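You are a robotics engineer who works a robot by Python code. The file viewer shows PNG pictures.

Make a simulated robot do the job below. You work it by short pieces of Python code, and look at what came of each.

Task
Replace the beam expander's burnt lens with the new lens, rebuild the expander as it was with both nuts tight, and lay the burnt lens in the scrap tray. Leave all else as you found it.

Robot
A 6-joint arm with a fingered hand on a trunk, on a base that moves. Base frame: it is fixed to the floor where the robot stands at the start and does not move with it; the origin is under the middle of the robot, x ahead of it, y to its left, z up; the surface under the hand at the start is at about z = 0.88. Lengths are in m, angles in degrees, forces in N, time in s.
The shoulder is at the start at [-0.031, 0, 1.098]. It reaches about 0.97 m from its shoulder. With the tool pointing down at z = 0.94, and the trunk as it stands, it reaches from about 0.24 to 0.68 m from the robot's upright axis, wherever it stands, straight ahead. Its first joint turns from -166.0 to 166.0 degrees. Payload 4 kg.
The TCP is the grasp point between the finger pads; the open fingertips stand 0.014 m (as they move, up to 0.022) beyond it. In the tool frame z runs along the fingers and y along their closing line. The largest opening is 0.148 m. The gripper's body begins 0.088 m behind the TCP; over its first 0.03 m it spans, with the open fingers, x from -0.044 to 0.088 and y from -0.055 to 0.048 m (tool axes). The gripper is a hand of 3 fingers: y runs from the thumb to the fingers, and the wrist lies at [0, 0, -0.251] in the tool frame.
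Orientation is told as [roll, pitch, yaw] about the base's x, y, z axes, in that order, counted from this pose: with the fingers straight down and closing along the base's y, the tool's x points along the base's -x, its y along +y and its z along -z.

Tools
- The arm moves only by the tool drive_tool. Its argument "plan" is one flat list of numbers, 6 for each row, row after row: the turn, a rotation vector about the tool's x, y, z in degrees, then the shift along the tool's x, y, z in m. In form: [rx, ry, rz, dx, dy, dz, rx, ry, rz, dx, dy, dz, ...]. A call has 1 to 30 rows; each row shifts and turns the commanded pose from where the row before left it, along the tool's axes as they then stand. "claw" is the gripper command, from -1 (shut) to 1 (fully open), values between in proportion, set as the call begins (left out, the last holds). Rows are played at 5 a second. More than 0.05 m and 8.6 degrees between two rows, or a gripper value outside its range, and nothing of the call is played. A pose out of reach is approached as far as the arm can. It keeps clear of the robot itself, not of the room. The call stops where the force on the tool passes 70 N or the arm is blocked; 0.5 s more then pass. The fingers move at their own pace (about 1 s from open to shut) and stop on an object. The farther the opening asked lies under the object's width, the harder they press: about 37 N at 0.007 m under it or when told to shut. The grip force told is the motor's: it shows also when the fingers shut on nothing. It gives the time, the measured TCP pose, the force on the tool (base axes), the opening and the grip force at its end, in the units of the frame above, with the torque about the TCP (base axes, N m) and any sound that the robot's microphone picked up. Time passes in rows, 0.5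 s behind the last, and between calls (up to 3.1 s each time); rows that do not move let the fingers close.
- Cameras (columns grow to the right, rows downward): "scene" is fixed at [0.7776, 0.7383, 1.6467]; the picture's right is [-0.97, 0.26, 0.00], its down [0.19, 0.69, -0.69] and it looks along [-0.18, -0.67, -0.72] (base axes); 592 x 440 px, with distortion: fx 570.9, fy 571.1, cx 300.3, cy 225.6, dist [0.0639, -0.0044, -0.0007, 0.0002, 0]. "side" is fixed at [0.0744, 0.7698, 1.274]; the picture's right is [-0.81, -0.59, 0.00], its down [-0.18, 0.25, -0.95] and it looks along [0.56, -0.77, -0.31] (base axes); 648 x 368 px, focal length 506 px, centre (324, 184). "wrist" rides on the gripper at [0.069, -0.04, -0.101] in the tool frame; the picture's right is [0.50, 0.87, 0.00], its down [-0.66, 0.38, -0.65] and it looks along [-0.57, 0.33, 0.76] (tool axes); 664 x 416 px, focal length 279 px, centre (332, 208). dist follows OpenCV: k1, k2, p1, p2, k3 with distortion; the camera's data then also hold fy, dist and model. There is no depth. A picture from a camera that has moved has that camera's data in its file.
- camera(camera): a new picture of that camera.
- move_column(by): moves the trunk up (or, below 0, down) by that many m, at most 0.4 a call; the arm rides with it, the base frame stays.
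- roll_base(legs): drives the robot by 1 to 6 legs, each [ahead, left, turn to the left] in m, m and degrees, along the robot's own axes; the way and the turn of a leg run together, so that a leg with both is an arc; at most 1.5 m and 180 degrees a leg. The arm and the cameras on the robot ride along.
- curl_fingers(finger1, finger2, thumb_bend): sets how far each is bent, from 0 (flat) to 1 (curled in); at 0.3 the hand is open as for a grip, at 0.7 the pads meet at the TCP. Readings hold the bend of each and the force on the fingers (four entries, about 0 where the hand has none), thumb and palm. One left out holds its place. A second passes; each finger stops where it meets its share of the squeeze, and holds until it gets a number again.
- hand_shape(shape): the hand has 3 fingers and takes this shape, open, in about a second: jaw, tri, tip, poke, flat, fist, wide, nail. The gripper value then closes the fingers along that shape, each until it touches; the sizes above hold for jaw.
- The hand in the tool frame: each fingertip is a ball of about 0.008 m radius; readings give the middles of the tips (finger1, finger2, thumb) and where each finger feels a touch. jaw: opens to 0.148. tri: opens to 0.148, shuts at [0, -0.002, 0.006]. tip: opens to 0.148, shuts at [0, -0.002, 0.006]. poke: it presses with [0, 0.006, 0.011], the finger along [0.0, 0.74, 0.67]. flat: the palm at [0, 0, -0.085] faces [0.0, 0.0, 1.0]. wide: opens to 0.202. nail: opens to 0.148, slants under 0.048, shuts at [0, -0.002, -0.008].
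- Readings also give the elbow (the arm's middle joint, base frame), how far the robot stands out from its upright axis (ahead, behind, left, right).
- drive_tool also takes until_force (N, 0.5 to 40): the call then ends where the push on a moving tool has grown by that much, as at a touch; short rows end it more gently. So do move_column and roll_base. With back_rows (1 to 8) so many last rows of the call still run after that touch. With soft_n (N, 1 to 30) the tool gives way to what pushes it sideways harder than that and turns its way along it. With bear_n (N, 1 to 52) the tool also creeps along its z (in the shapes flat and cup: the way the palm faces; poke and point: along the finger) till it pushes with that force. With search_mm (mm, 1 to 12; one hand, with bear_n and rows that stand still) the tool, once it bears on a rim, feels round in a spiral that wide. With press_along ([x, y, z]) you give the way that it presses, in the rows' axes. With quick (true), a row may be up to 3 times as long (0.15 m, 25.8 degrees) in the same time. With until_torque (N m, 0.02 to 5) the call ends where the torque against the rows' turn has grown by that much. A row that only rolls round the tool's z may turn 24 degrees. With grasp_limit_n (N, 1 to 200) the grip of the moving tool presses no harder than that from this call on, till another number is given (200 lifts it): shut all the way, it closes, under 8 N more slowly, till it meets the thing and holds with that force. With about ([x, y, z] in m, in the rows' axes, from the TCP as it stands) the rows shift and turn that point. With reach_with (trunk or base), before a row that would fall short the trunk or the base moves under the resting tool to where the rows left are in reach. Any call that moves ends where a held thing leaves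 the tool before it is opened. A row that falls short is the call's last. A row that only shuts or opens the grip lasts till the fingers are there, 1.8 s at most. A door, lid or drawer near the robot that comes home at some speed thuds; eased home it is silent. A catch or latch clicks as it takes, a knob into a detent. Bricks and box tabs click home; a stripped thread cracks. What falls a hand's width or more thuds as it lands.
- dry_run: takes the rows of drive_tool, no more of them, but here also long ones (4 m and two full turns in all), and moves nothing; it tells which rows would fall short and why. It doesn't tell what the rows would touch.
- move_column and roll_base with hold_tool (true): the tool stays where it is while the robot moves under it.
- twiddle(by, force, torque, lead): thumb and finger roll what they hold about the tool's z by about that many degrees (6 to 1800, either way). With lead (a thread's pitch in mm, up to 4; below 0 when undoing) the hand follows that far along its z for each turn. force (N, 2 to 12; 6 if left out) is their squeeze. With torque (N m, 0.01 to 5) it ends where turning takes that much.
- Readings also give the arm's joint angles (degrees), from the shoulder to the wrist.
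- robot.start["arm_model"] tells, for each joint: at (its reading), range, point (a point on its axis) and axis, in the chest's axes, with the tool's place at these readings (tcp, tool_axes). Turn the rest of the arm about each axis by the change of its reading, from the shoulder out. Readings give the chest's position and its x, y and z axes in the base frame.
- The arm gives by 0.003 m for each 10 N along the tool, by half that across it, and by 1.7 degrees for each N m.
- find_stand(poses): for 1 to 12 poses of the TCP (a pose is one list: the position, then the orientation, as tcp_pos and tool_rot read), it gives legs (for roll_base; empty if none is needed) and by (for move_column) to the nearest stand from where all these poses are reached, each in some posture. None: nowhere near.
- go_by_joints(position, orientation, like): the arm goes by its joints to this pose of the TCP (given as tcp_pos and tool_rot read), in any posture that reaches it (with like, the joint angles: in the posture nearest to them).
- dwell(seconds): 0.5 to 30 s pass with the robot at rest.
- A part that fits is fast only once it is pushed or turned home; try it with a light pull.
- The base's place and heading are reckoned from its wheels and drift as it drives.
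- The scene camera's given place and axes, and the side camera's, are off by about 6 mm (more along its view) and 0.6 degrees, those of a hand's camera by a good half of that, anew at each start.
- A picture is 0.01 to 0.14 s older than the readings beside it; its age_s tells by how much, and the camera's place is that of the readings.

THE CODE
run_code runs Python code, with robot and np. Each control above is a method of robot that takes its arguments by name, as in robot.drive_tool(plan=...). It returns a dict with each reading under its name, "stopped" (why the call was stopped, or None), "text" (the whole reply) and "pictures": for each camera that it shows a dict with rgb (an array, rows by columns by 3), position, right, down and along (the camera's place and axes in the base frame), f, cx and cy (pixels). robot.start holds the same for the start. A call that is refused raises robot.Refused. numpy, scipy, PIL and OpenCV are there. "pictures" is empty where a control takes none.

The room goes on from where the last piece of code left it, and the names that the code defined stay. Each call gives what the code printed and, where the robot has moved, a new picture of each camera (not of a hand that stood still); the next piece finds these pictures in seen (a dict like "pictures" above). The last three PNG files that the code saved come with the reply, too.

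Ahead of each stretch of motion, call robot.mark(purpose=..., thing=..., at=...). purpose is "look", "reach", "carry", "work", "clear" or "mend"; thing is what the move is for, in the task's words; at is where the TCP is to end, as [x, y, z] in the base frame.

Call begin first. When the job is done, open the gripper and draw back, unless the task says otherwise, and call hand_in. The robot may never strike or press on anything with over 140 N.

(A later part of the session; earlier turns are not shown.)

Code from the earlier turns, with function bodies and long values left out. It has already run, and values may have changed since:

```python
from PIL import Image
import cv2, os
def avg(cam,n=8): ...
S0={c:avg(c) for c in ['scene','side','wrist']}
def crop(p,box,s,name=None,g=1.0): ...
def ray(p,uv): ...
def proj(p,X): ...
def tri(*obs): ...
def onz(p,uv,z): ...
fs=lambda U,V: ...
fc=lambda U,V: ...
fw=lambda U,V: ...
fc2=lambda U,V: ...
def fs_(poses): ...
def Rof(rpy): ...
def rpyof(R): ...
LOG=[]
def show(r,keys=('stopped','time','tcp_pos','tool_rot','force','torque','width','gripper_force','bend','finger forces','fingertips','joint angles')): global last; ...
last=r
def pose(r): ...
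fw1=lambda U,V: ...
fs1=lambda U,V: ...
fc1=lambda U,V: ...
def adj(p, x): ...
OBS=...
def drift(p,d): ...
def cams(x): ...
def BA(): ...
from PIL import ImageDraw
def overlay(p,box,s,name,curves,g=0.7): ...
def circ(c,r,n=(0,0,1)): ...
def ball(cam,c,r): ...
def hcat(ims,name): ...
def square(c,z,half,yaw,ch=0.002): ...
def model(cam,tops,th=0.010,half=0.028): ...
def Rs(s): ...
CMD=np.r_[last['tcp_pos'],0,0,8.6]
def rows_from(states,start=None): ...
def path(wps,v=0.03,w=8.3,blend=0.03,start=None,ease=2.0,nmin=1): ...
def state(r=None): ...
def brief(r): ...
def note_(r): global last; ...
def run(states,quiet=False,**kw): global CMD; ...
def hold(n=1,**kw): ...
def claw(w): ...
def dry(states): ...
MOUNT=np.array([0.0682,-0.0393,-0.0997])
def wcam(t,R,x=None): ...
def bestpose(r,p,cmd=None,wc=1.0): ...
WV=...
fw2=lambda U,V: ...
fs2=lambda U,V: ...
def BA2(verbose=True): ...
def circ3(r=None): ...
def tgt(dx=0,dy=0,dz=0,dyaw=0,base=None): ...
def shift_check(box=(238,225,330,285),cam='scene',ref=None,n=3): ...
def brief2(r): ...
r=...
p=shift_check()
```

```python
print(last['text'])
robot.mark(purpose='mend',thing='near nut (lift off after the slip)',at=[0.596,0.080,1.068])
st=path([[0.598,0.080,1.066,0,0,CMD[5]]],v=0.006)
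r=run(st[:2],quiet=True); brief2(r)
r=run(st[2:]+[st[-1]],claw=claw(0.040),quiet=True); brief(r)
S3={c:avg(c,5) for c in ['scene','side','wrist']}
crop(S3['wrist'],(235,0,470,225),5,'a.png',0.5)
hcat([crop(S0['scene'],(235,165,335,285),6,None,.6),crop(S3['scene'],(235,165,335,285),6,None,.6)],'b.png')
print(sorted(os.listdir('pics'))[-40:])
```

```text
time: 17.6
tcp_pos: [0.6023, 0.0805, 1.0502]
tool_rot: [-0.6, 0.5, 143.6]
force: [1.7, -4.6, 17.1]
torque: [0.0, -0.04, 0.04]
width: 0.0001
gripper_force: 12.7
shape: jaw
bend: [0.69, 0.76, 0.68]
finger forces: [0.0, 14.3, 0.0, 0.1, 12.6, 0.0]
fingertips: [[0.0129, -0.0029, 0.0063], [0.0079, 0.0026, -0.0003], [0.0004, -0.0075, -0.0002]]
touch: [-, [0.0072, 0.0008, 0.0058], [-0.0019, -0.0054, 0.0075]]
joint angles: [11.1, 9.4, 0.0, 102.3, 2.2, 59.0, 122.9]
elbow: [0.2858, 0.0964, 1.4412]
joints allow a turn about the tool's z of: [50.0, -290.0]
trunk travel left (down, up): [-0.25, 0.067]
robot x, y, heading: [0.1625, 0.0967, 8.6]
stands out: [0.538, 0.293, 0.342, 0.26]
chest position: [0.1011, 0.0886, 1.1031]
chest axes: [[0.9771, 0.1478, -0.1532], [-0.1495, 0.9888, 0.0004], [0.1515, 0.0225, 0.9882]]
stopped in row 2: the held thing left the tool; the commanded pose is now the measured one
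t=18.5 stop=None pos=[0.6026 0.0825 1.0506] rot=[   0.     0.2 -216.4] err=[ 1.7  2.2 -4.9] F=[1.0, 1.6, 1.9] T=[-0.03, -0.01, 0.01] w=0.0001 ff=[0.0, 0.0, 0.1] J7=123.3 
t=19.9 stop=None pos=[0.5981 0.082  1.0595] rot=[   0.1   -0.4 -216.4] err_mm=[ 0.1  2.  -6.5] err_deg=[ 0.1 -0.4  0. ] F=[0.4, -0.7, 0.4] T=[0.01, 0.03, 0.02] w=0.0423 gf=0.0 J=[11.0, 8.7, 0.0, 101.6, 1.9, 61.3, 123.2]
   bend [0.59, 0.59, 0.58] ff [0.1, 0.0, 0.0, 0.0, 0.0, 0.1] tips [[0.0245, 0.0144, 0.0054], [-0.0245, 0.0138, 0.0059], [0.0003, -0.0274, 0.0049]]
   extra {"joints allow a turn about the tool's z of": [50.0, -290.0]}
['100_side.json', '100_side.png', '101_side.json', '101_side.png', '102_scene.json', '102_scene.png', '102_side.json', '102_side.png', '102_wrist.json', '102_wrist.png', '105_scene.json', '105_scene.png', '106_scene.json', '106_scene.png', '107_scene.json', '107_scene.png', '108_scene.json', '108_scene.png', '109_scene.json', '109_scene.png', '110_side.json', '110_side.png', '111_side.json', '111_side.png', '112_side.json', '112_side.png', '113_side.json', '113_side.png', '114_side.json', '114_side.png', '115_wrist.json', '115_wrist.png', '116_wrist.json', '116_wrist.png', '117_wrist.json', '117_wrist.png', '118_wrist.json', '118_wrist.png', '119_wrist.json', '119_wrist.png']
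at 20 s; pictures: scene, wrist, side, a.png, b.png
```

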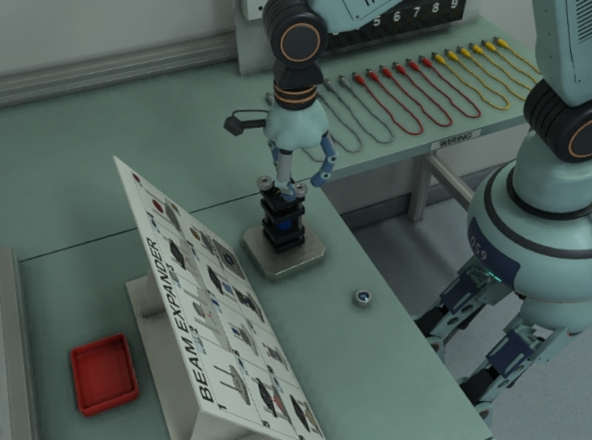

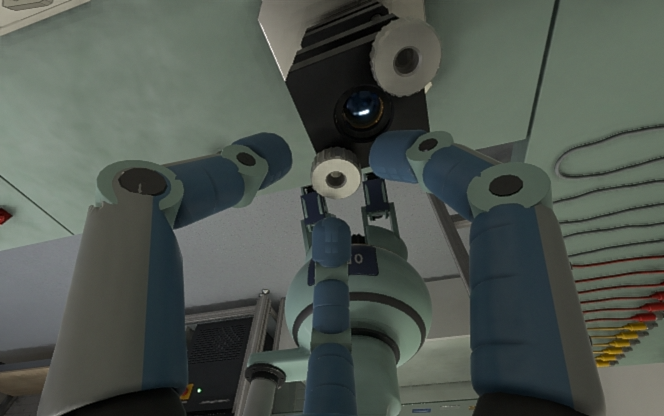

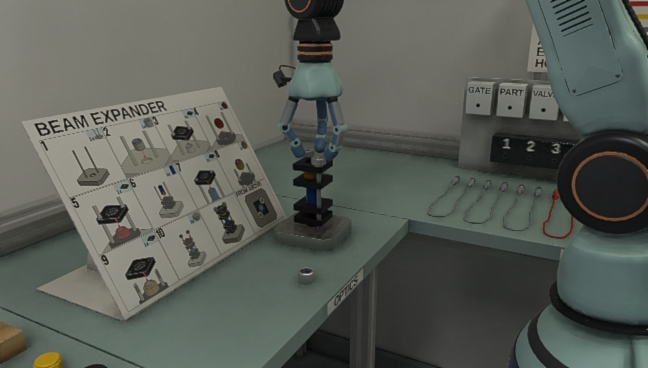

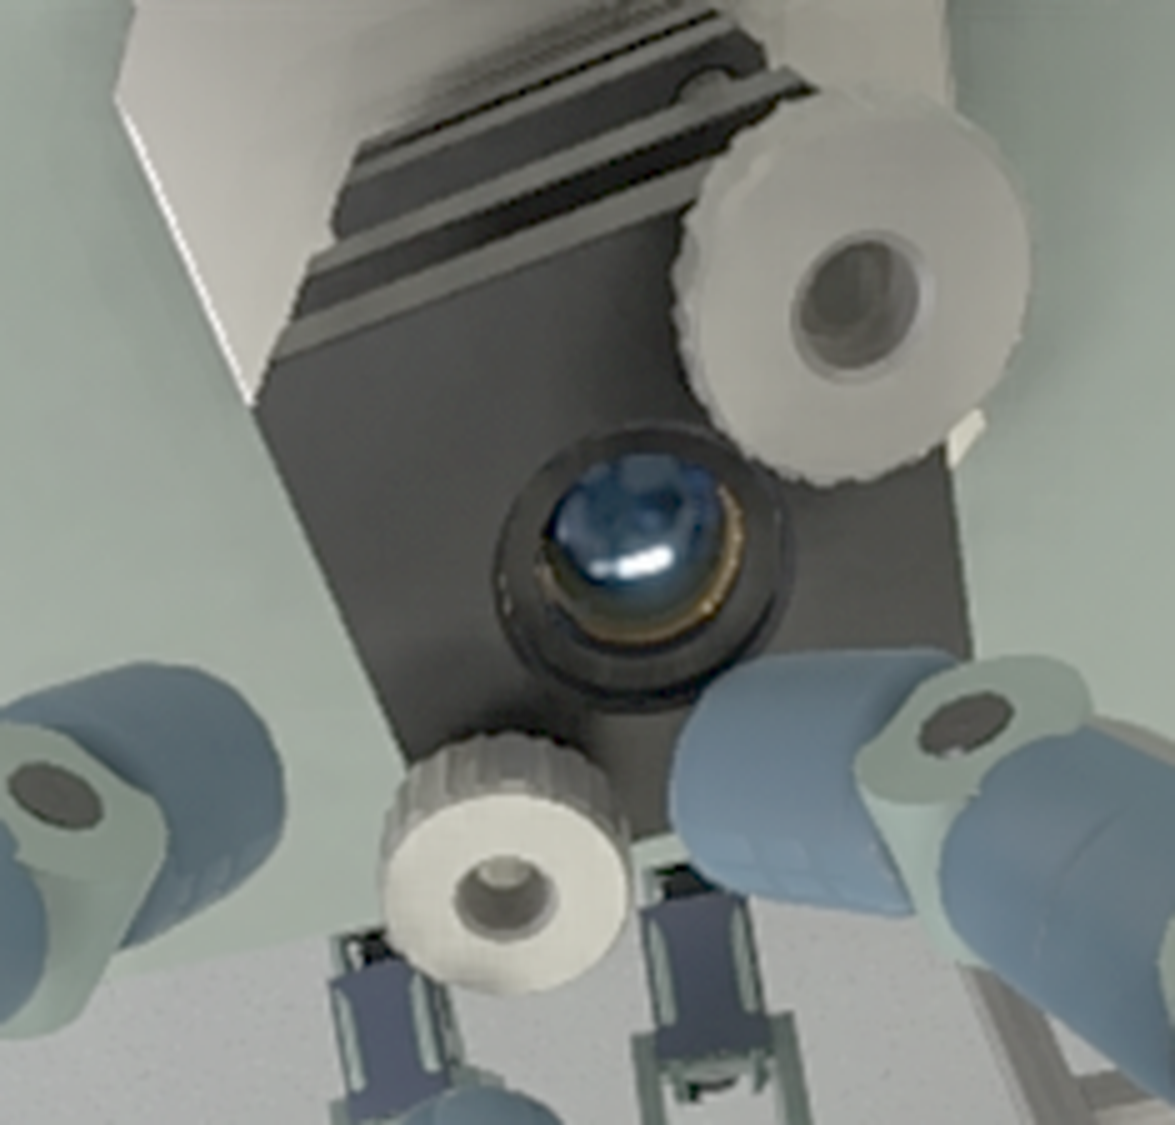

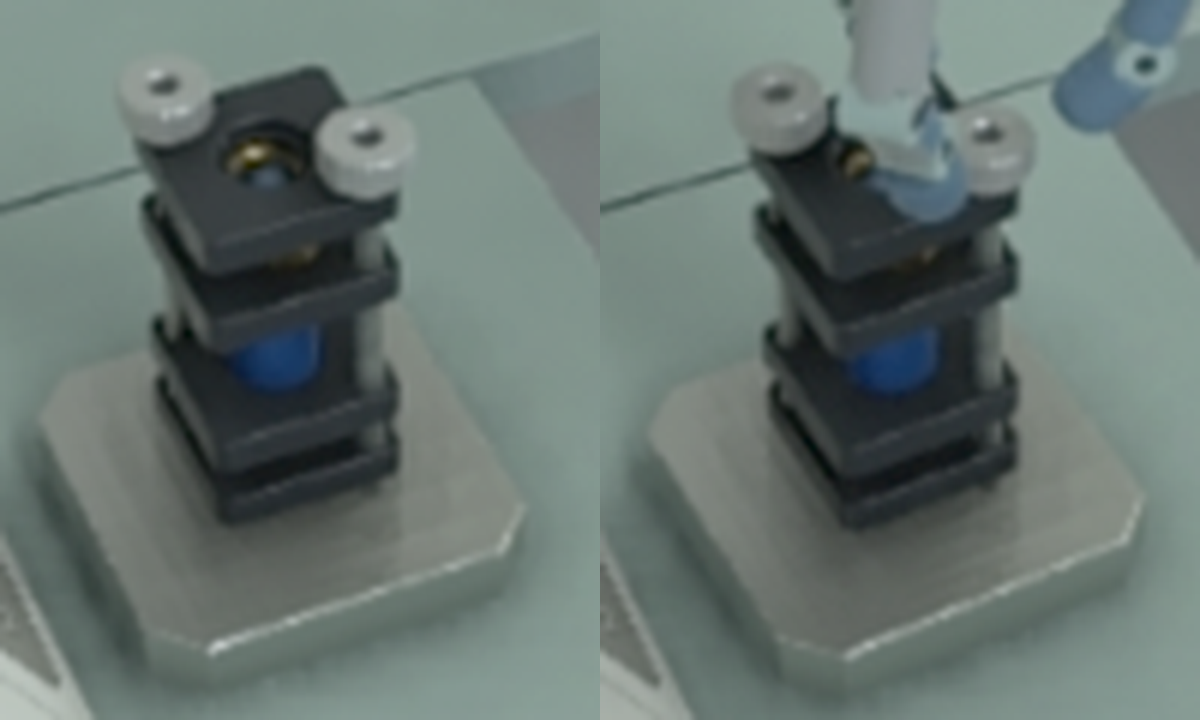

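```python
import json,glob
CMD=state(last); 
fsx=sorted(glob.glob('pics/*_wrist.json'),key=lambda s:int(s.split('/')[1].split('_')[0]))
L_=[]
for f in fsx:
    j=json.load(open(f)); 
    L_.append((f,j))
print(L_[-1][1])
seenp=set(); sel=[]
for f,j in L_:
    key=tuple(np.round(j.get('position',j.get('pos')),3))
    if key not in seenp: seenp.add(key); sel.append(f); print(f,key,round(np.degrees(np.arctan2(j['right'][1],j['right'][0]))-120,1))
ims=[]
for f in sel[3:]:
    a=np.array(Image.open(f.replace('json','png')).convert('RGB')); ims.append(crop(a,(298,140,366,220),5,None,0.5))
hcat(ims[:4],'a.png')
```

```text
{'position': [0.6782, 0.0747, 1.1602], 'right': [-0.1114, -0.9938, 0.0004], 'down': [-0.7476, 0.084, 0.6588], 'along': [-0.6547, 0.0731, -0.7524], 'f': 279.2, 'cx': 332.0, 'cy': 208.0, 'age_s': 0.038}
pics/000_wrist.json (np.float64(0.262), np.float64(-0.142), np.float64(1.218)) -0.0
pics/044_wrist.json (np.float64(0.441), np.float64(-0.003), np.float64(1.219)) 8.7
pics/053_wrist.json (np.float64(0.66), np.float64(0.031), np.float64(1.17)) -249.9
pics/071_wrist.json (np.float64(0.66), np.float64(0.028), np.float64(1.143)) -249.9
pics/082_wrist.json (np.float64(0.669), np.float64(0.039), np.float64(1.143)) -240.3
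pics/087_wrist.json (np.float64(0.676), np.float64(0.06), np.float64(1.142)) -224.9
pics/102_wrist.json (np.float64(0.68), np.float64(0.07), np.float64(1.153)) -216.4
pics/115_wrist.json (np.float64(0.678), np.float64(0.075), np.float64(1.16)) -216.4
at 20 s; pictures: a.png
```

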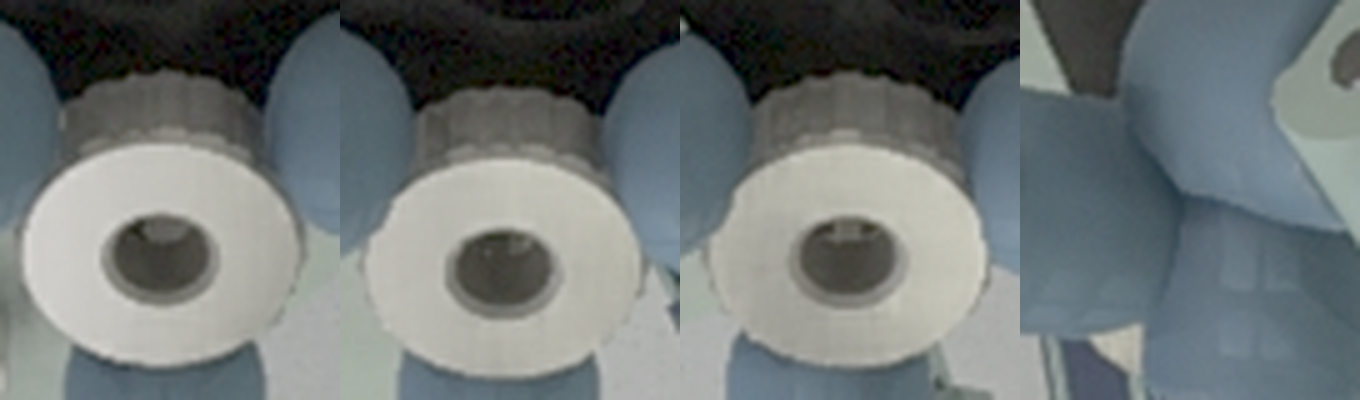

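```python
WV['w3']=bestpose(last,S3['wrist'])
fw3=lambda U,V:(235+U/5,V/5)
OBS['nA2']=[('w3',fw3(863,305)),('sc',(235+(777-600)/6,165+92/6))]
OBS['nB2']=[('w3',fw3(505,898)),('sc',(235+(989-600)/6,165+131/6))]
CX,C,PT,TP=BA2()
for n in ['nA2','nB2']: print(onz(C['w3'],OBS[n][0][1],1.0413),onz(C['sc'],OBS[n][1][1],1.0413))
A,B=PT['nA2'],PT['nB2']; E=(A+B)/2; ang=np.degrees(np.arctan2(*(B-A)[[1,0]])); print(E,ang,np.linalg.norm(A-B)); print(TP['w3'][0],rpyof(TP['w3'][1]),CMD)
crop(S3['side'],(275,120,355,250),9,'a.png',0.6)
```

```text
cost 24.485938966517303 160
sc [0.0083 0.0006 0.0043] [ 0.711  -0.0868  0.4718]
sd [0.0011 0.0069 0.0068] [ 0.4    -0.2905  0.0816]
w [0.0003 0.0004 0.0076] [ 0.3184 -0.0403 -0.1055]
w0 [0.1 0.6 0.4] [ 0.1   0.05 -0.35]
w1 [ 0.1 -0.1 -0.3] [-0.03 -0.01 -0.02]
w2 [-0.   0.2 -0. ] [ 0.01 -0.    0.01]
w3 [-0.1 -0.1  0.2] [-0.  0.  0.]
nutA [0.6462 0.0445 1.0414] [0.6 0.7 0.8] [0.2 0.  0.1 0.1]
nutB [0.599  0.0798 1.0411] [0.5 0.5 0.7] [0.2 0.  0.1 0.8 0.1]
lens [0.5218 0.2097 0.8978] [0.7 0.8 1.1] [0.2 0.2 0.1 0.4 0.1]
b1 [0.6876 0.0249 0.9052] [1.3 1.1 1.7] [0.2 0.3 0.6]
b2 [0.6754 0.0106 0.9048] [1.3 1.1 1.8] [0.3 0.3 0.9]
b3 [0.5696 0.1136 0.9037] [0.9 0.9 1.3] [0.6 0.2 0.8 0.9]
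b4 [0.5587 0.0982 0.9037] [0.9 0.9 1.3] [0.5 0.2 0.5 1. ]
b5 [0.571  0.0089 0.9051] [0.7 0.7 1.4] [0.3 0.7 0.4 0.2]
b6 [0.6589 0.1272 0.9035] [0.8 0.9 1.4] [0.2 1.1 0.2]
bt1 [0.8546 0.0598 1.1448] [1.6 2.2 1.6] [0.2 0.2]
bt2 [0.793  0.4689 1.1432] [2.8 2.3 2. ] [0.1 0. ]
tc [ 0.511  -0.1169  0.8799] [1.6 3.2 2.6] [0.2 0.2]
nA2 [0.6433 0.0499 1.0425] [0.7 0.9 1.5] [0.  0.2]
nB2 [0.5938 0.0811 1.0424] [0.9 0.6 1.2] [0.1 0.4]
[0.643  0.0496 1.0413] [0.6434 0.0486 1.0413]
[0.5931 0.0811 1.0413] [0.5929 0.0793 1.0413]
[0.6186 0.0655 1.0424] 147.79897305334035 0.05844525564523194
[0.5986 0.0827 1.0605] [  0.1549  -0.3605 143.6061] [   0.5981    0.082     1.0595    0.1      -0.4    -216.4   ]
at 20 s; pictures: a.png
```

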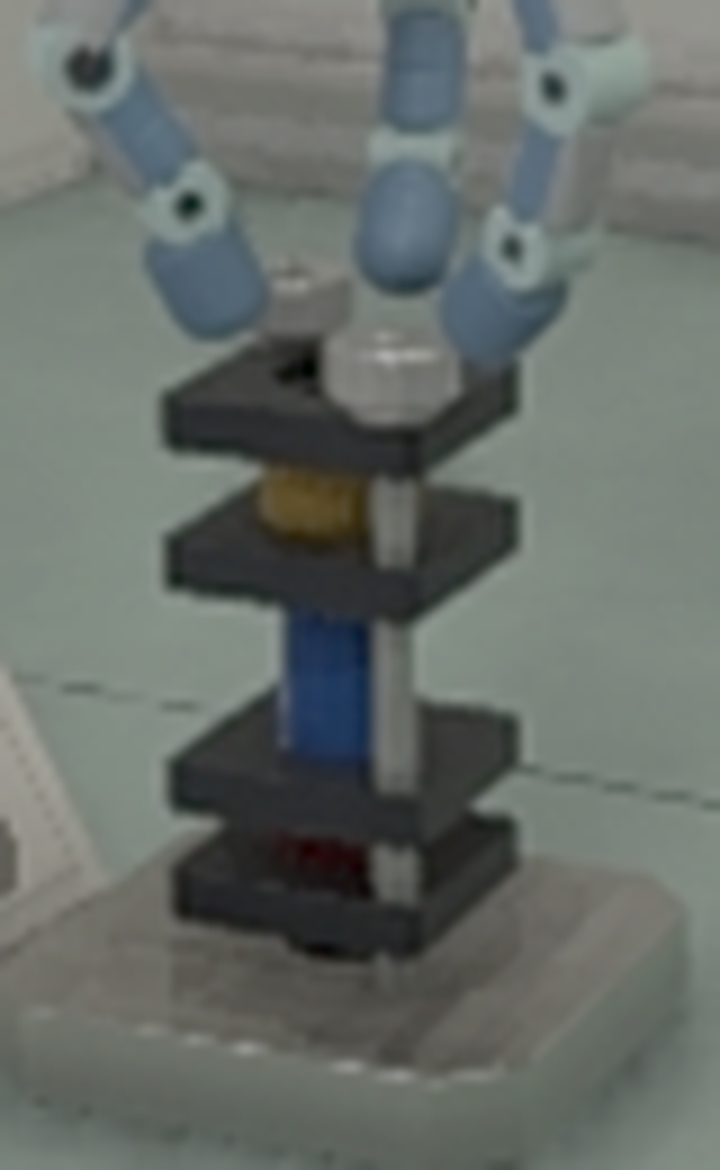

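```python
CMD=np.r_[TP['w3'][0],0.12,-0.38,-216.4]
robot.mark(purpose='mend',thing='near nut (regrip)',at=[0.5935,0.081,1.0445])
st=path([[0.5935,0.081,1.055,0,0,-216.4],[0.5935,0.081,1.0448,0,0,-216.4]],v=0.006,blend=0.003)
r=run(st+[st[-1]]*2); 
W=avg('wrist',3); print(bestpose(last,W)[0])
r=hold(2,claw=-1,grasp_limit_n=8)
c,rr=circ3(); print('centre in tool',c,'r',rr,'world',Rs(CMD)@np.r_[c,0])
W=avg('wrist',5); wt=wcam(np.zeros(3),np.eye(3)); print(bestpose(last,W)[0])
cv=[(wt,circ([0,0,0.0035],0.0122),'red'),(wt,circ([0,0,0.0035],0.005),'red')]
overlay(W,(265,125,400,260),8,'a.png',cv,0.6)
```

```text
t=21.3 stop=None pos=[0.5927 0.0801 1.0436] rot=[   0.1   -0.4 -216.4] err_mm=[-0.8 -0.9 -1.2] err_deg=[ 0.1 -0.4  0. ] F=[0.5, 0.0, 0.5] T=[0.0, -0.01, -0.01] w=0.0417 gf=0.2 J=[11.3, 8.8, 0.0, 104.3, 2.0, 58.6, 122.8]
   bend [0.59, 0.59, 0.58] ff [0.0, 0.0, 0.0, 0.0, 0.0, 0.0] tips [[0.0245, 0.0144, 0.0054], [-0.0245, 0.0146, 0.0055], [0.0003, -0.0274, 0.0049]]
   extra {'mean force': [0.04, 0.07, -0.44], "joints allow a turn about the tool's z of": [50.0, -290.0]}
[0.5928 0.08   1.044 ]
t=22.8 stop=None pos=[0.5929 0.08   1.0436] rot=[   0.1   -0.4 -216.4] err_mm=[-0.6 -1.  -1.2] err_deg=[ 0.1 -0.4  0. ] F=[0.3, 0.9, 0.2] T=[0.0, -0.01, 0.03] w=0.0228 gf=5.6 J=[11.3, 8.7, 0.0, 104.3, 2.0, 58.6, 122.8]
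   bend [0.64, 0.65, 0.63] ff [5.7, 4.3, 0.0, 0.0, 5.5, 0.0] tips [[0.0161, 0.0089, 0.0064], [-0.0149, 0.009, 0.0049], [0.0005, -0.0201, 0.006]]
   extra {'mean force': [0.16, -0.14, 0.14], 'touch': [[0.0117, 0.0072, 0.0066], [-0.0107, 0.0049, 0.0042], [-0.0002, -0.015, 0.0052]], "joints allow a turn about the tool's z of": [50.0, -290.0]}
centre in tool [ 0.0006 -0.0014] r 0.01866021659924502 world [0.0013 0.0008 0.    ]
[0.593  0.0799 1.044 ]
at 23 s; pictures: scene, wrist, side, a.png
```

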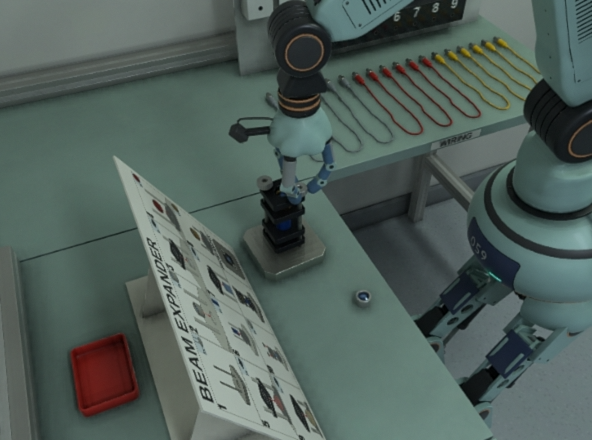

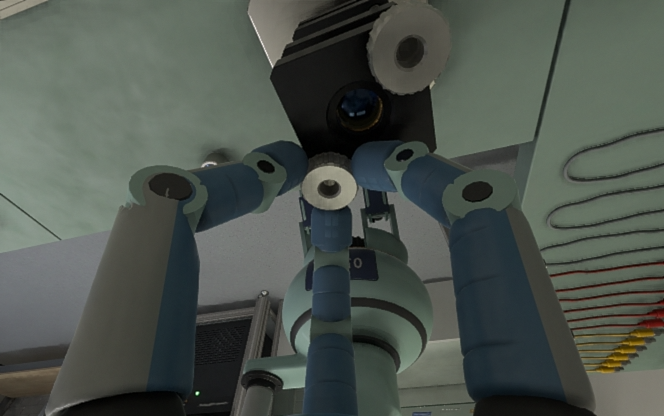

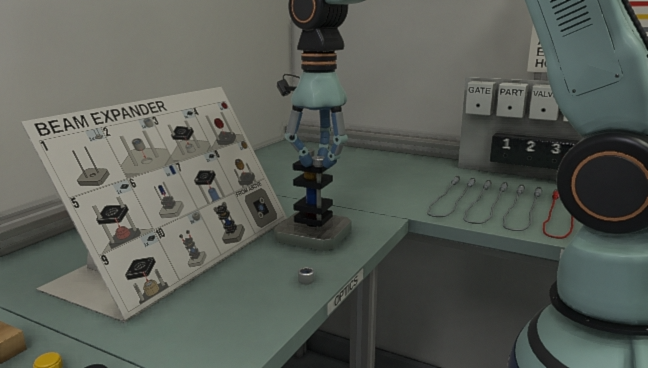

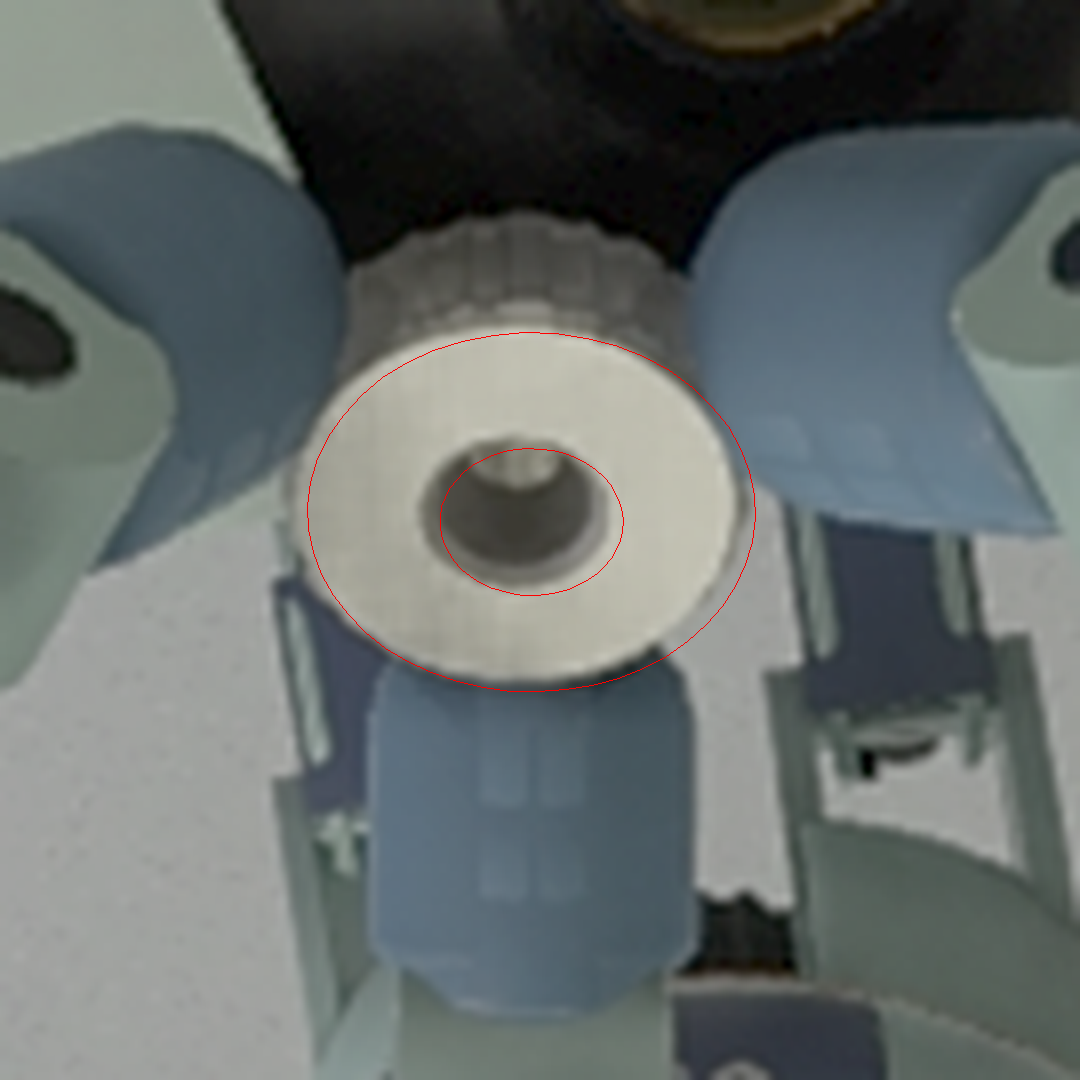

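```python
def turn_states(dyaw,c=(0,0),dz=0,step=20,ease=1.5):
    n=1
    while True:
        k=np.arange(n)+0.5; sp=np.minimum(1,np.minimum(k,n-k)/ease)
        if sp.sum()*step>=abs(dyaw): break
        n+=1
    u=np.cumsum(sp)/sp.sum(); c=np.r_[c,0]; ctr=CMD[:3]+Rs(CMD)@c; out=[]
    for x in u:
        s=CMD.copy(); s[5]+=dyaw*x; s[:3]=ctr-Rs(s)@c; s[2]=CMD[2]+dz*x; out.append(s)
    return out
robot.mark(purpose='work',thing='near nut (unscrew)',at=[0.5935,0.081,1.045])
cN=np.array([0.0007,-0.0013])
st=turn_states(24,cN,0.0001,step=5); r=run(st+[st[-1]]*2,until_torque=0.15)
W2=avg('wrist',5)
hcat([crop(W,(295,140,365,220),8,None,.5),crop(W2,(295,140,365,220),8,None,.5)],'a.png')
```

```text
resynced
t=24.7 stop=stopped in row 7: the torque grew by the amount asked; the commanded pose is now the measured one pos=[0.5931 0.0799 1.0432] rot=[   0.2    0.  -195.5] err_mm=[0. 0. 0.] err_deg=[0. 0. 0.] F=[-0.9, 0.2, 0.0] T=[-0.03, 0.02, -0.14] w=0.0235 gf=8.3 J=[11.2, 8.8, 0.0, 104.3, 1.8, 58.5, 102.0]
   bend [0.65, 0.66, 0.63] ff [10.0, 7.1, 0.0, 0.0, 7.0, 0.0] tips [[0.0143, 0.0113, 0.0062], [-0.0153, 0.0061, 0.0045], [-0.0004, -0.0205, 0.0053]]
   extra {'touch': [[0.0098, 0.008, 0.0053], [-0.01, 0.0045, 0.0053], [0.0009, -0.0138, 0.005]], "joints allow a turn about the tool's z of": [70.0, -270.0], 'stopped in row 7': 'the torque grew by the amount asked; the commanded pose is now the measured one'}
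at 25 s; pictures: scene, wrist, side, a.png
```

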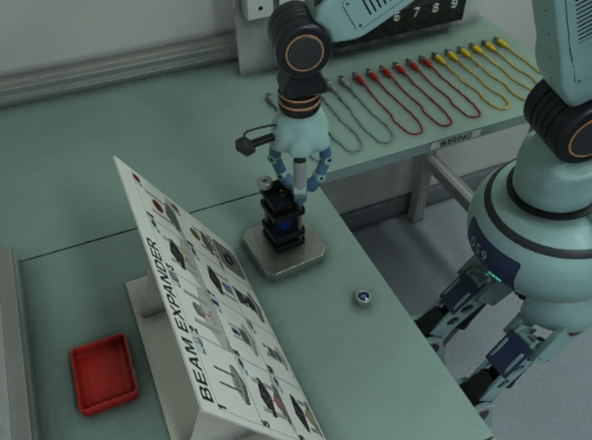

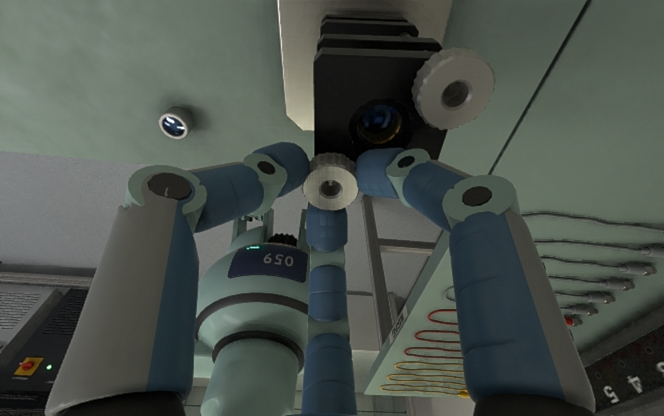

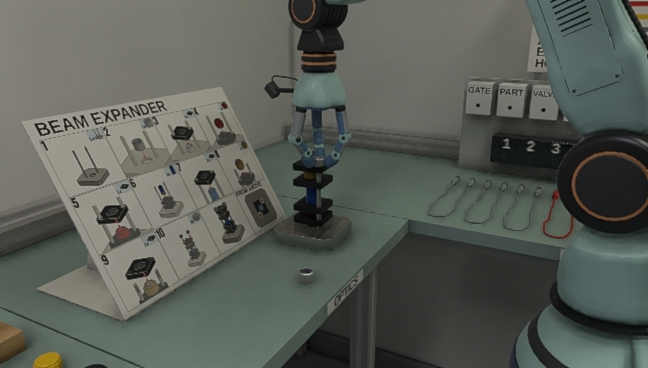

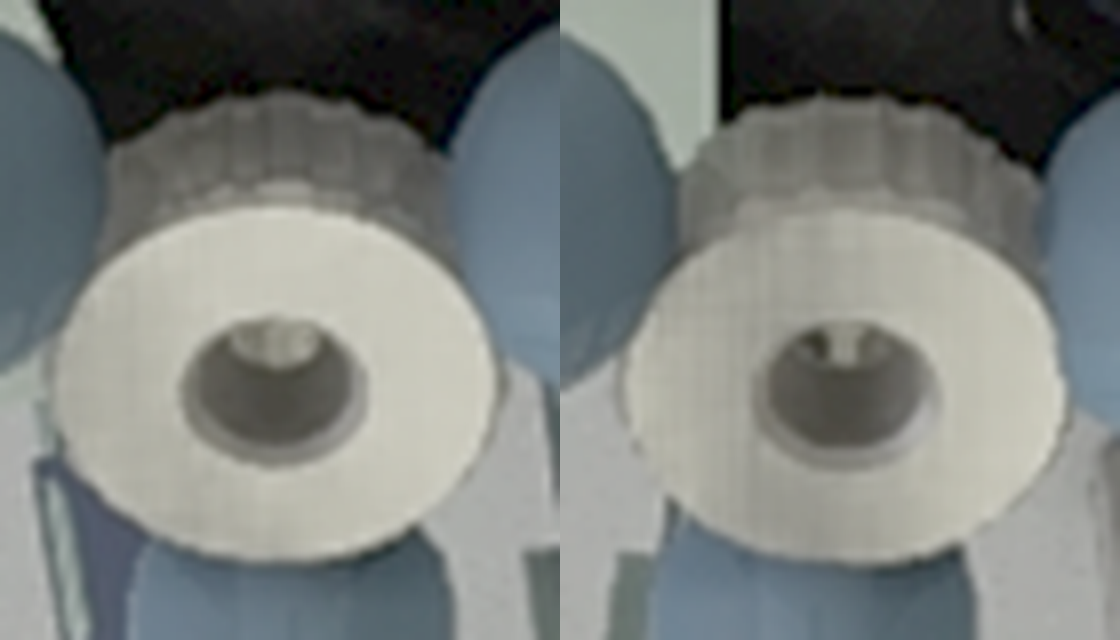

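```python
from scipy.ndimage import map_coordinates
def samp(img,uv): return map_coordinates(img,[uv[...,1]-0.5,uv[...,0]-0.5],order=3,mode='nearest')
def gray(p): return (p['rgb'] if isinstance(p,dict) else p).astype(float).mean(2)
def holecentre(p,uv0,rad=16):
    g=gray(p); u0,v0=uv0
    for it in range(3):
        th=np.linspace(0,2*np.pi,48,endpoint=False); rs=np.arange(4,rad,0.1); pts=[]
        for a in th:
            pr=samp(g,np.stack([u0+rs*np.cos(a),v0+rs*np.sin(a)],-1)); ref=np.median(pr[-12:])
            k=np.where(np.abs(pr-ref)>0.14*ref)[0]
            if len(k): pts.append([u0+rs[k[-1]]*np.cos(a),v0+rs[k[-1]]*np.sin(a)])
        e=cv2.fitEllipse(np.array(pts,np.float32)); u0,v0=e[0]
    return np.array(e[0]),e[1]
def knurl(p,uvc,ztool):
    wt=wcam(np.zeros(3),np.eye(3)); o,d=ray(wt,uvc); c=o+d*(ztool-o[2])/d[2]
    a=np.radians(np.linspace(-72,12,169)); zz=np.linspace(0.002,0.008,13)
    X=np.stack([c[0]+0.0125*np.cos(a)[None]+0*zz[:,None],c[1]+0.0125*np.sin(a)[None]+0*zz[:,None],c[2]+zz[:,None]+0*a[None]],-1)
    pr=samp(gray(p),proj(wt,X.reshape(-1,3))).reshape(13,-1).mean(0); pr=pr-np.polyval(np.polyfit(a,pr,3),a)
    out={n:(pr*np.hanning(len(a))*np.exp(-1j*n*a)).sum() for n in range(16,40)}
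    return c,out,pr
def load(f): return np.array(Image.open(f).convert('RGB'))
cases=[('071',-249.9,0.002,(330,191)),('082',-240.3,0.001,(331,194)),('087',-224.9,0.001,(331,191)),(W,-216.4,0.003,(329,189)),(W2,-195.5,0.003,(331,189))]
import matplotlib; matplotlib.use('Agg'); import matplotlib.pyplot as plt
plt.figure(figsize=(12,7))
for i,(f,yaw,z,uv) in enumerate(cases):
    p=load(f'pics/{f}_wrist.png') if isinstance(f,str) else f
    uvc,ax=holecentre(p,uv,17); c,o,pr=knurl(p,uvc,z); n=max(o,key=lambda k:abs(o[k]))
    print(yaw,uvc.round(2),np.round(ax,1),c,'n',n,'phase deg (24)',round(-np.degrees(np.angle(o[24]))/24,1),round(abs(o[24])))
    plt.plot(np.linspace(-72,12,169),pr+12*i)
plt.grid(); plt.savefig('a.png')
shift_check(ref=S3['scene']); 
```

```text
Traceback (most recent call last):
  File "code24", line 24, in <module>
    import matplotlib; matplotlib.use('Agg'); import matplotlib.pyplot as plt
    ^^^^^^^^^^^^^^^^^
ModuleNotFoundError: No module named 'matplotlib'
at 25 s; pictures: none, as the robot has not moved
```

```python
im=Image.new('RGB',(1200,700),'white'); d=ImageDraw.Draw(im)
for i,(f,yaw,z,uv) in enumerate(cases):
    p=load(f'pics/{f}_wrist.png') if isinstance(f,str) else f
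    uvc,ax=holecentre(p,uv,17); c,o,pr=knurl(p,uvc,z); n=max(o,key=lambda k:abs(o[k]))
    print(yaw,uvc.round(2),np.round(ax,1),c,'n',n,'phase deg (24)',round(-np.degrees(np.angle(o[24]))/24,1),round(abs(o[24])))
    d.line([(20+k*6.9,70+130*i-pr[k]*7) for k in range(169)],fill='black')
for a in range(-70,12,10): x=20+(a+72)*2*6.9; d.line([x,0,x,700],fill=(200,200,255)); d.text((x,0),str(a),fill='blue')
im.save('a.png')
shift_check(ref=S3['scene']); 
```

```text
-249.9 [330.12 191.99] [19.3 24.2] [-0.     -0.0007  0.002 ] n 20 phase deg (24) 1.3 34
-240.3 [330.6  194.83] [19.1 24. ] [-0.0006 -0.0001  0.001 ] n 31 phase deg (24) 6.4 29
-224.9 [331.64 192.51] [19.5 24.4] [ 0.0007 -0.0003  0.001 ] n 31 phase deg (24) -4.4 30
-216.4 [329.27 189.3 ] [20.1 23.8] [ 0.0004 -0.0013  0.003 ] n 33 phase deg (24) -1.2 10
-195.5 [330.44 189.43] [19.1 24.3] [ 0.0006 -0.0009  0.003 ] n 25 phase deg (24) 5.1 169
scene cc 1.0 shift px [-0.03  0.01] rot 0.03
at 25 s; pictures: a.png
```

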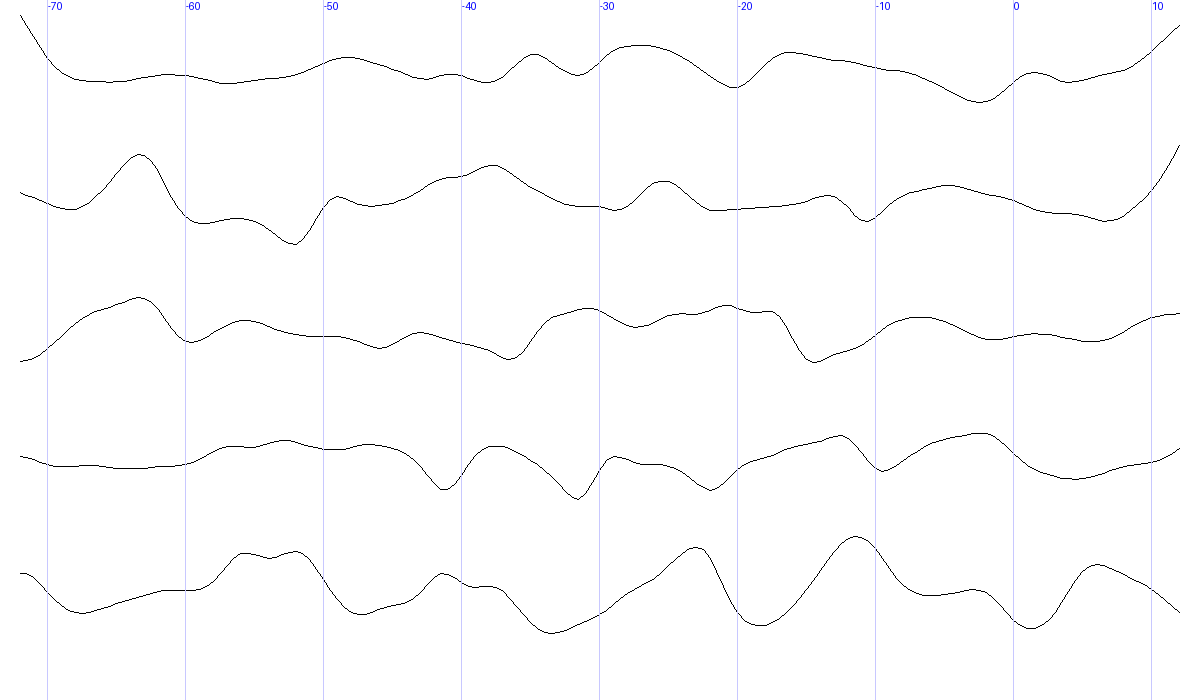

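```python
r=robot.dwell(seconds=1.5); note_(r); brief(r)
W3=avg('wrist',12)
def sil(p,uvc,ztool,rng=(-62,2)):
    wt=wcam(np.zeros(3),np.eye(3)); o,d=ray(wt,uvc); c=o+d*(ztool-o[2])/d[2]
    a=np.radians(np.linspace(*rng,129)); rr=np.linspace(0.0105,0.0150,46)
    X=np.stack([c[0]+rr[:,None]*np.cos(a)[None],c[1]+rr[:,None]*np.sin(a)[None],c[2]+0.0098+0*rr[:,None]+0*a[None]],-1)
    return samp(gray(p),proj(wt,X.reshape(-1,3))).reshape(46,-1)
rows=[]
for i,(f,yaw,z,uv) in enumerate(cases+[(W3,-195.5,0.003,(331,189))]):
    p=load(f'pics/{f}_wrist.png') if isinstance(f,str) else f
    uvc,ax=holecentre(p,uv,17); m=sil(p,uvc,z,(-75,15)); rows.append(np.clip(m/np.percentile(m,80),0,1.3)/1.3*255)
im=Image.fromarray(np.vstack(rows).astype(np.uint8)); im.resize((im.width*8,im.height*4),Image.BICUBIC).save('a.png')
```

```text
t=26.2 stop=None pos=[0.593  0.0786 1.0436] rot=[   0.2    0.  -195.5] err_mm=[-0.1 -1.3  0.4] err_deg=[0. 0. 0.] F=[-0.2, -3.3, 0.1] T=[-0.01, 0.05, -0.1] w=0.0232 gf=7.8 J=[11.2, 8.8, 0.0, 104.3, 1.8, 58.5, 102.0]
   bend [0.65, 0.66, 0.63] ff [9.2, 5.2, 0.0, 0.0, 8.4, 0.0] tips [[0.014, 0.0109, 0.0054], [-0.0125, 0.0097, 0.0052], [-0.0004, -0.0205, 0.0053]]
   extra {'mean force': [-1.14, -2.2, 0.25], 'touch': [[0.0098, 0.007, 0.0056], [-0.0076, 0.0067, 0.0046], [0.0001, -0.0151, 0.005]]}
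at 26 s; pictures: scene, wrist, side, a.png
```

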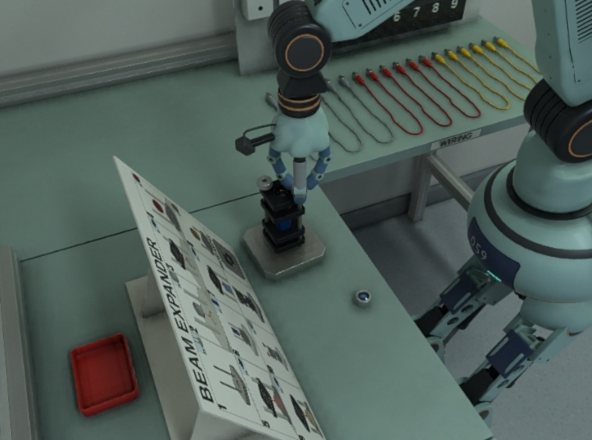

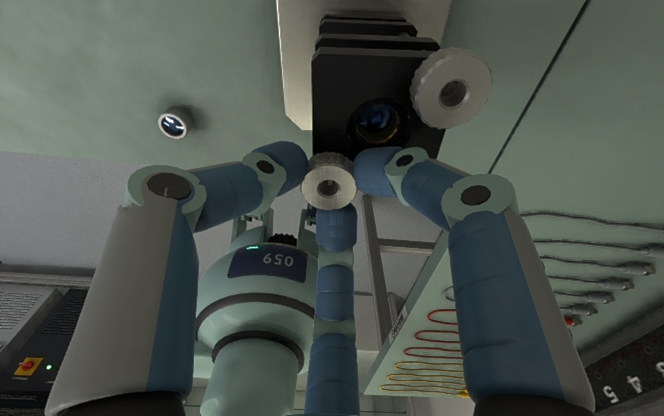

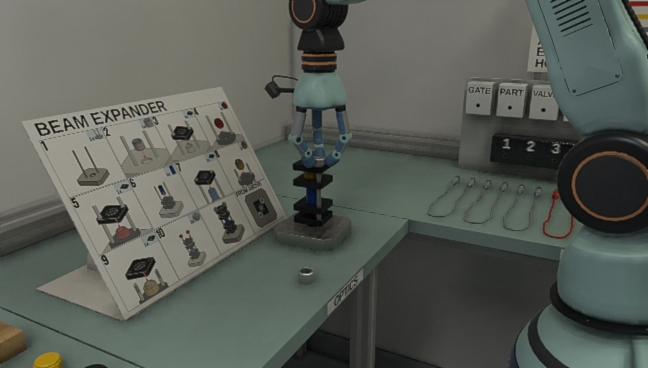

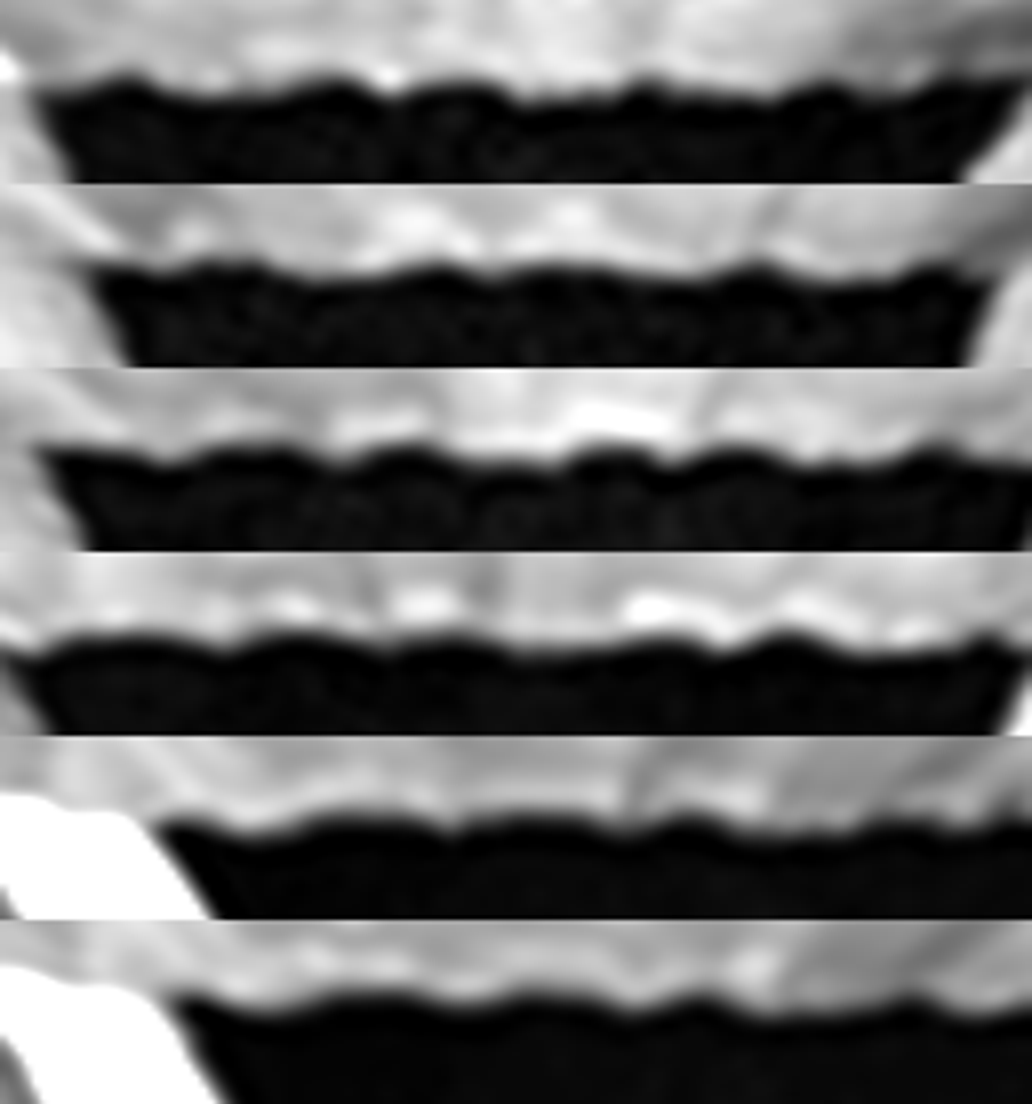

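```python
robot.mark(purpose='mend',thing='near nut (deeper, firm grip)',at=[0.594,0.0807,1.0415])
r=hold(1,claw=claw(0.033),quiet=True); brief2(r)
s=tgt(0.001,0.00075,-0.0018); s[3:5]=0.0; s[3]=0.1
r=run([s,s,s])
W=avg('wrist',4); uvc,ax=holecentre(W,(331,193),17); print(uvc,ax)
for z in (0.0005,0.001,0.0015): o,d=ray(wt,uvc); print(o+d*(z-o[2])/d[2])
r=hold(2,claw=-1,grasp_limit_n=200); c,rr=circ3(); print(c,rr)
W=avg('wrist',4); uvc,ax=holecentre(W,(331,193),17); print(uvc,ax)
crop(W,(265,125,400,260),7,'a.png',.6)
```

```text
t=27.5 stop=None pos=[0.5942 0.0799 1.0432] rot=[   0.2   -0.1 -195.2] err=[1.1 0.  0. ] F=[-0.11, -0.91, 0.34] T=[0.0, -0.03, -0.02] w=0.033 ff=[0.0, 0.0, 0.1] J7=101.8 
t=28.3 stop=None pos=[0.5955 0.0789 1.0417] rot=[   0.2   -0.1 -195.2] err_mm=[ 1.4 -1.8  0.3] err_deg=[ 0.1 -0.1  0.3] F=[0.1, -0.8, 0.3] T=[0.01, 0.02, 0.01] w=0.0338 gf=0.0 J=[11.1, 9.1, 0.0, 104.2, 1.8, 58.2, 101.9]
   bend [0.61, 0.61, 0.61] ff [0.0, 0.1, 0.0, 0.1, 0.0, 0.0] tips [[0.0212, 0.0121, 0.0053], [-0.0215, 0.0138, 0.0057], [-0.0002, -0.0248, 0.006]]
   extra {'mean force': [0.11, 0.43, -0.23], "joints allow a turn about the tool's z of": [70.0, -270.0]}
[331.2044 195.2738] (18.958316802978516, 24.84538459777832)
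[-0.0003  0.0001  0.0005]
[-0.0007  0.0003  0.001 ]
[-0.001   0.0005  0.0015]
t=29.5 stop=None pos=[0.596  0.0792 1.0412] rot=[   0.2   -0.1 -195.2] err_mm=[ 1.9 -1.4 -0.2] err_deg=[ 0.1 -0.1  0.3] F=[0.7, 1.4, -0.5] T=[-0.03, -0.07, -0.02] w=0.0233 gf=26.5 J=[11.0, 9.1, 0.0, 104.2, 1.8, 58.1, 102.0]
   bend [0.66, 0.65, 0.64] ff [23.6, 21.9, 0.1, 0.0, 23.6, 0.1] tips [[0.0156, 0.0082, 0.0041], [-0.0146, 0.01, 0.0046], [-0.0001, -0.017, 0.0057]]
   extra {'mean force': [1.05, 0.56, 0.18], 'touch': [[0.012, 0.0058, 0.0048], [-0.012, 0.0072, 0.0042], [0.0002, -0.0114, 0.0056]], "joints allow a turn about the tool's z of": [70.0, -270.0]}
[-0.      0.0004] 0.017438697250085247
[331.3345 197.3771] (18.378379821777344, 25.24384307861328)
at 30 s; pictures: scene, wrist, side, a.png
```

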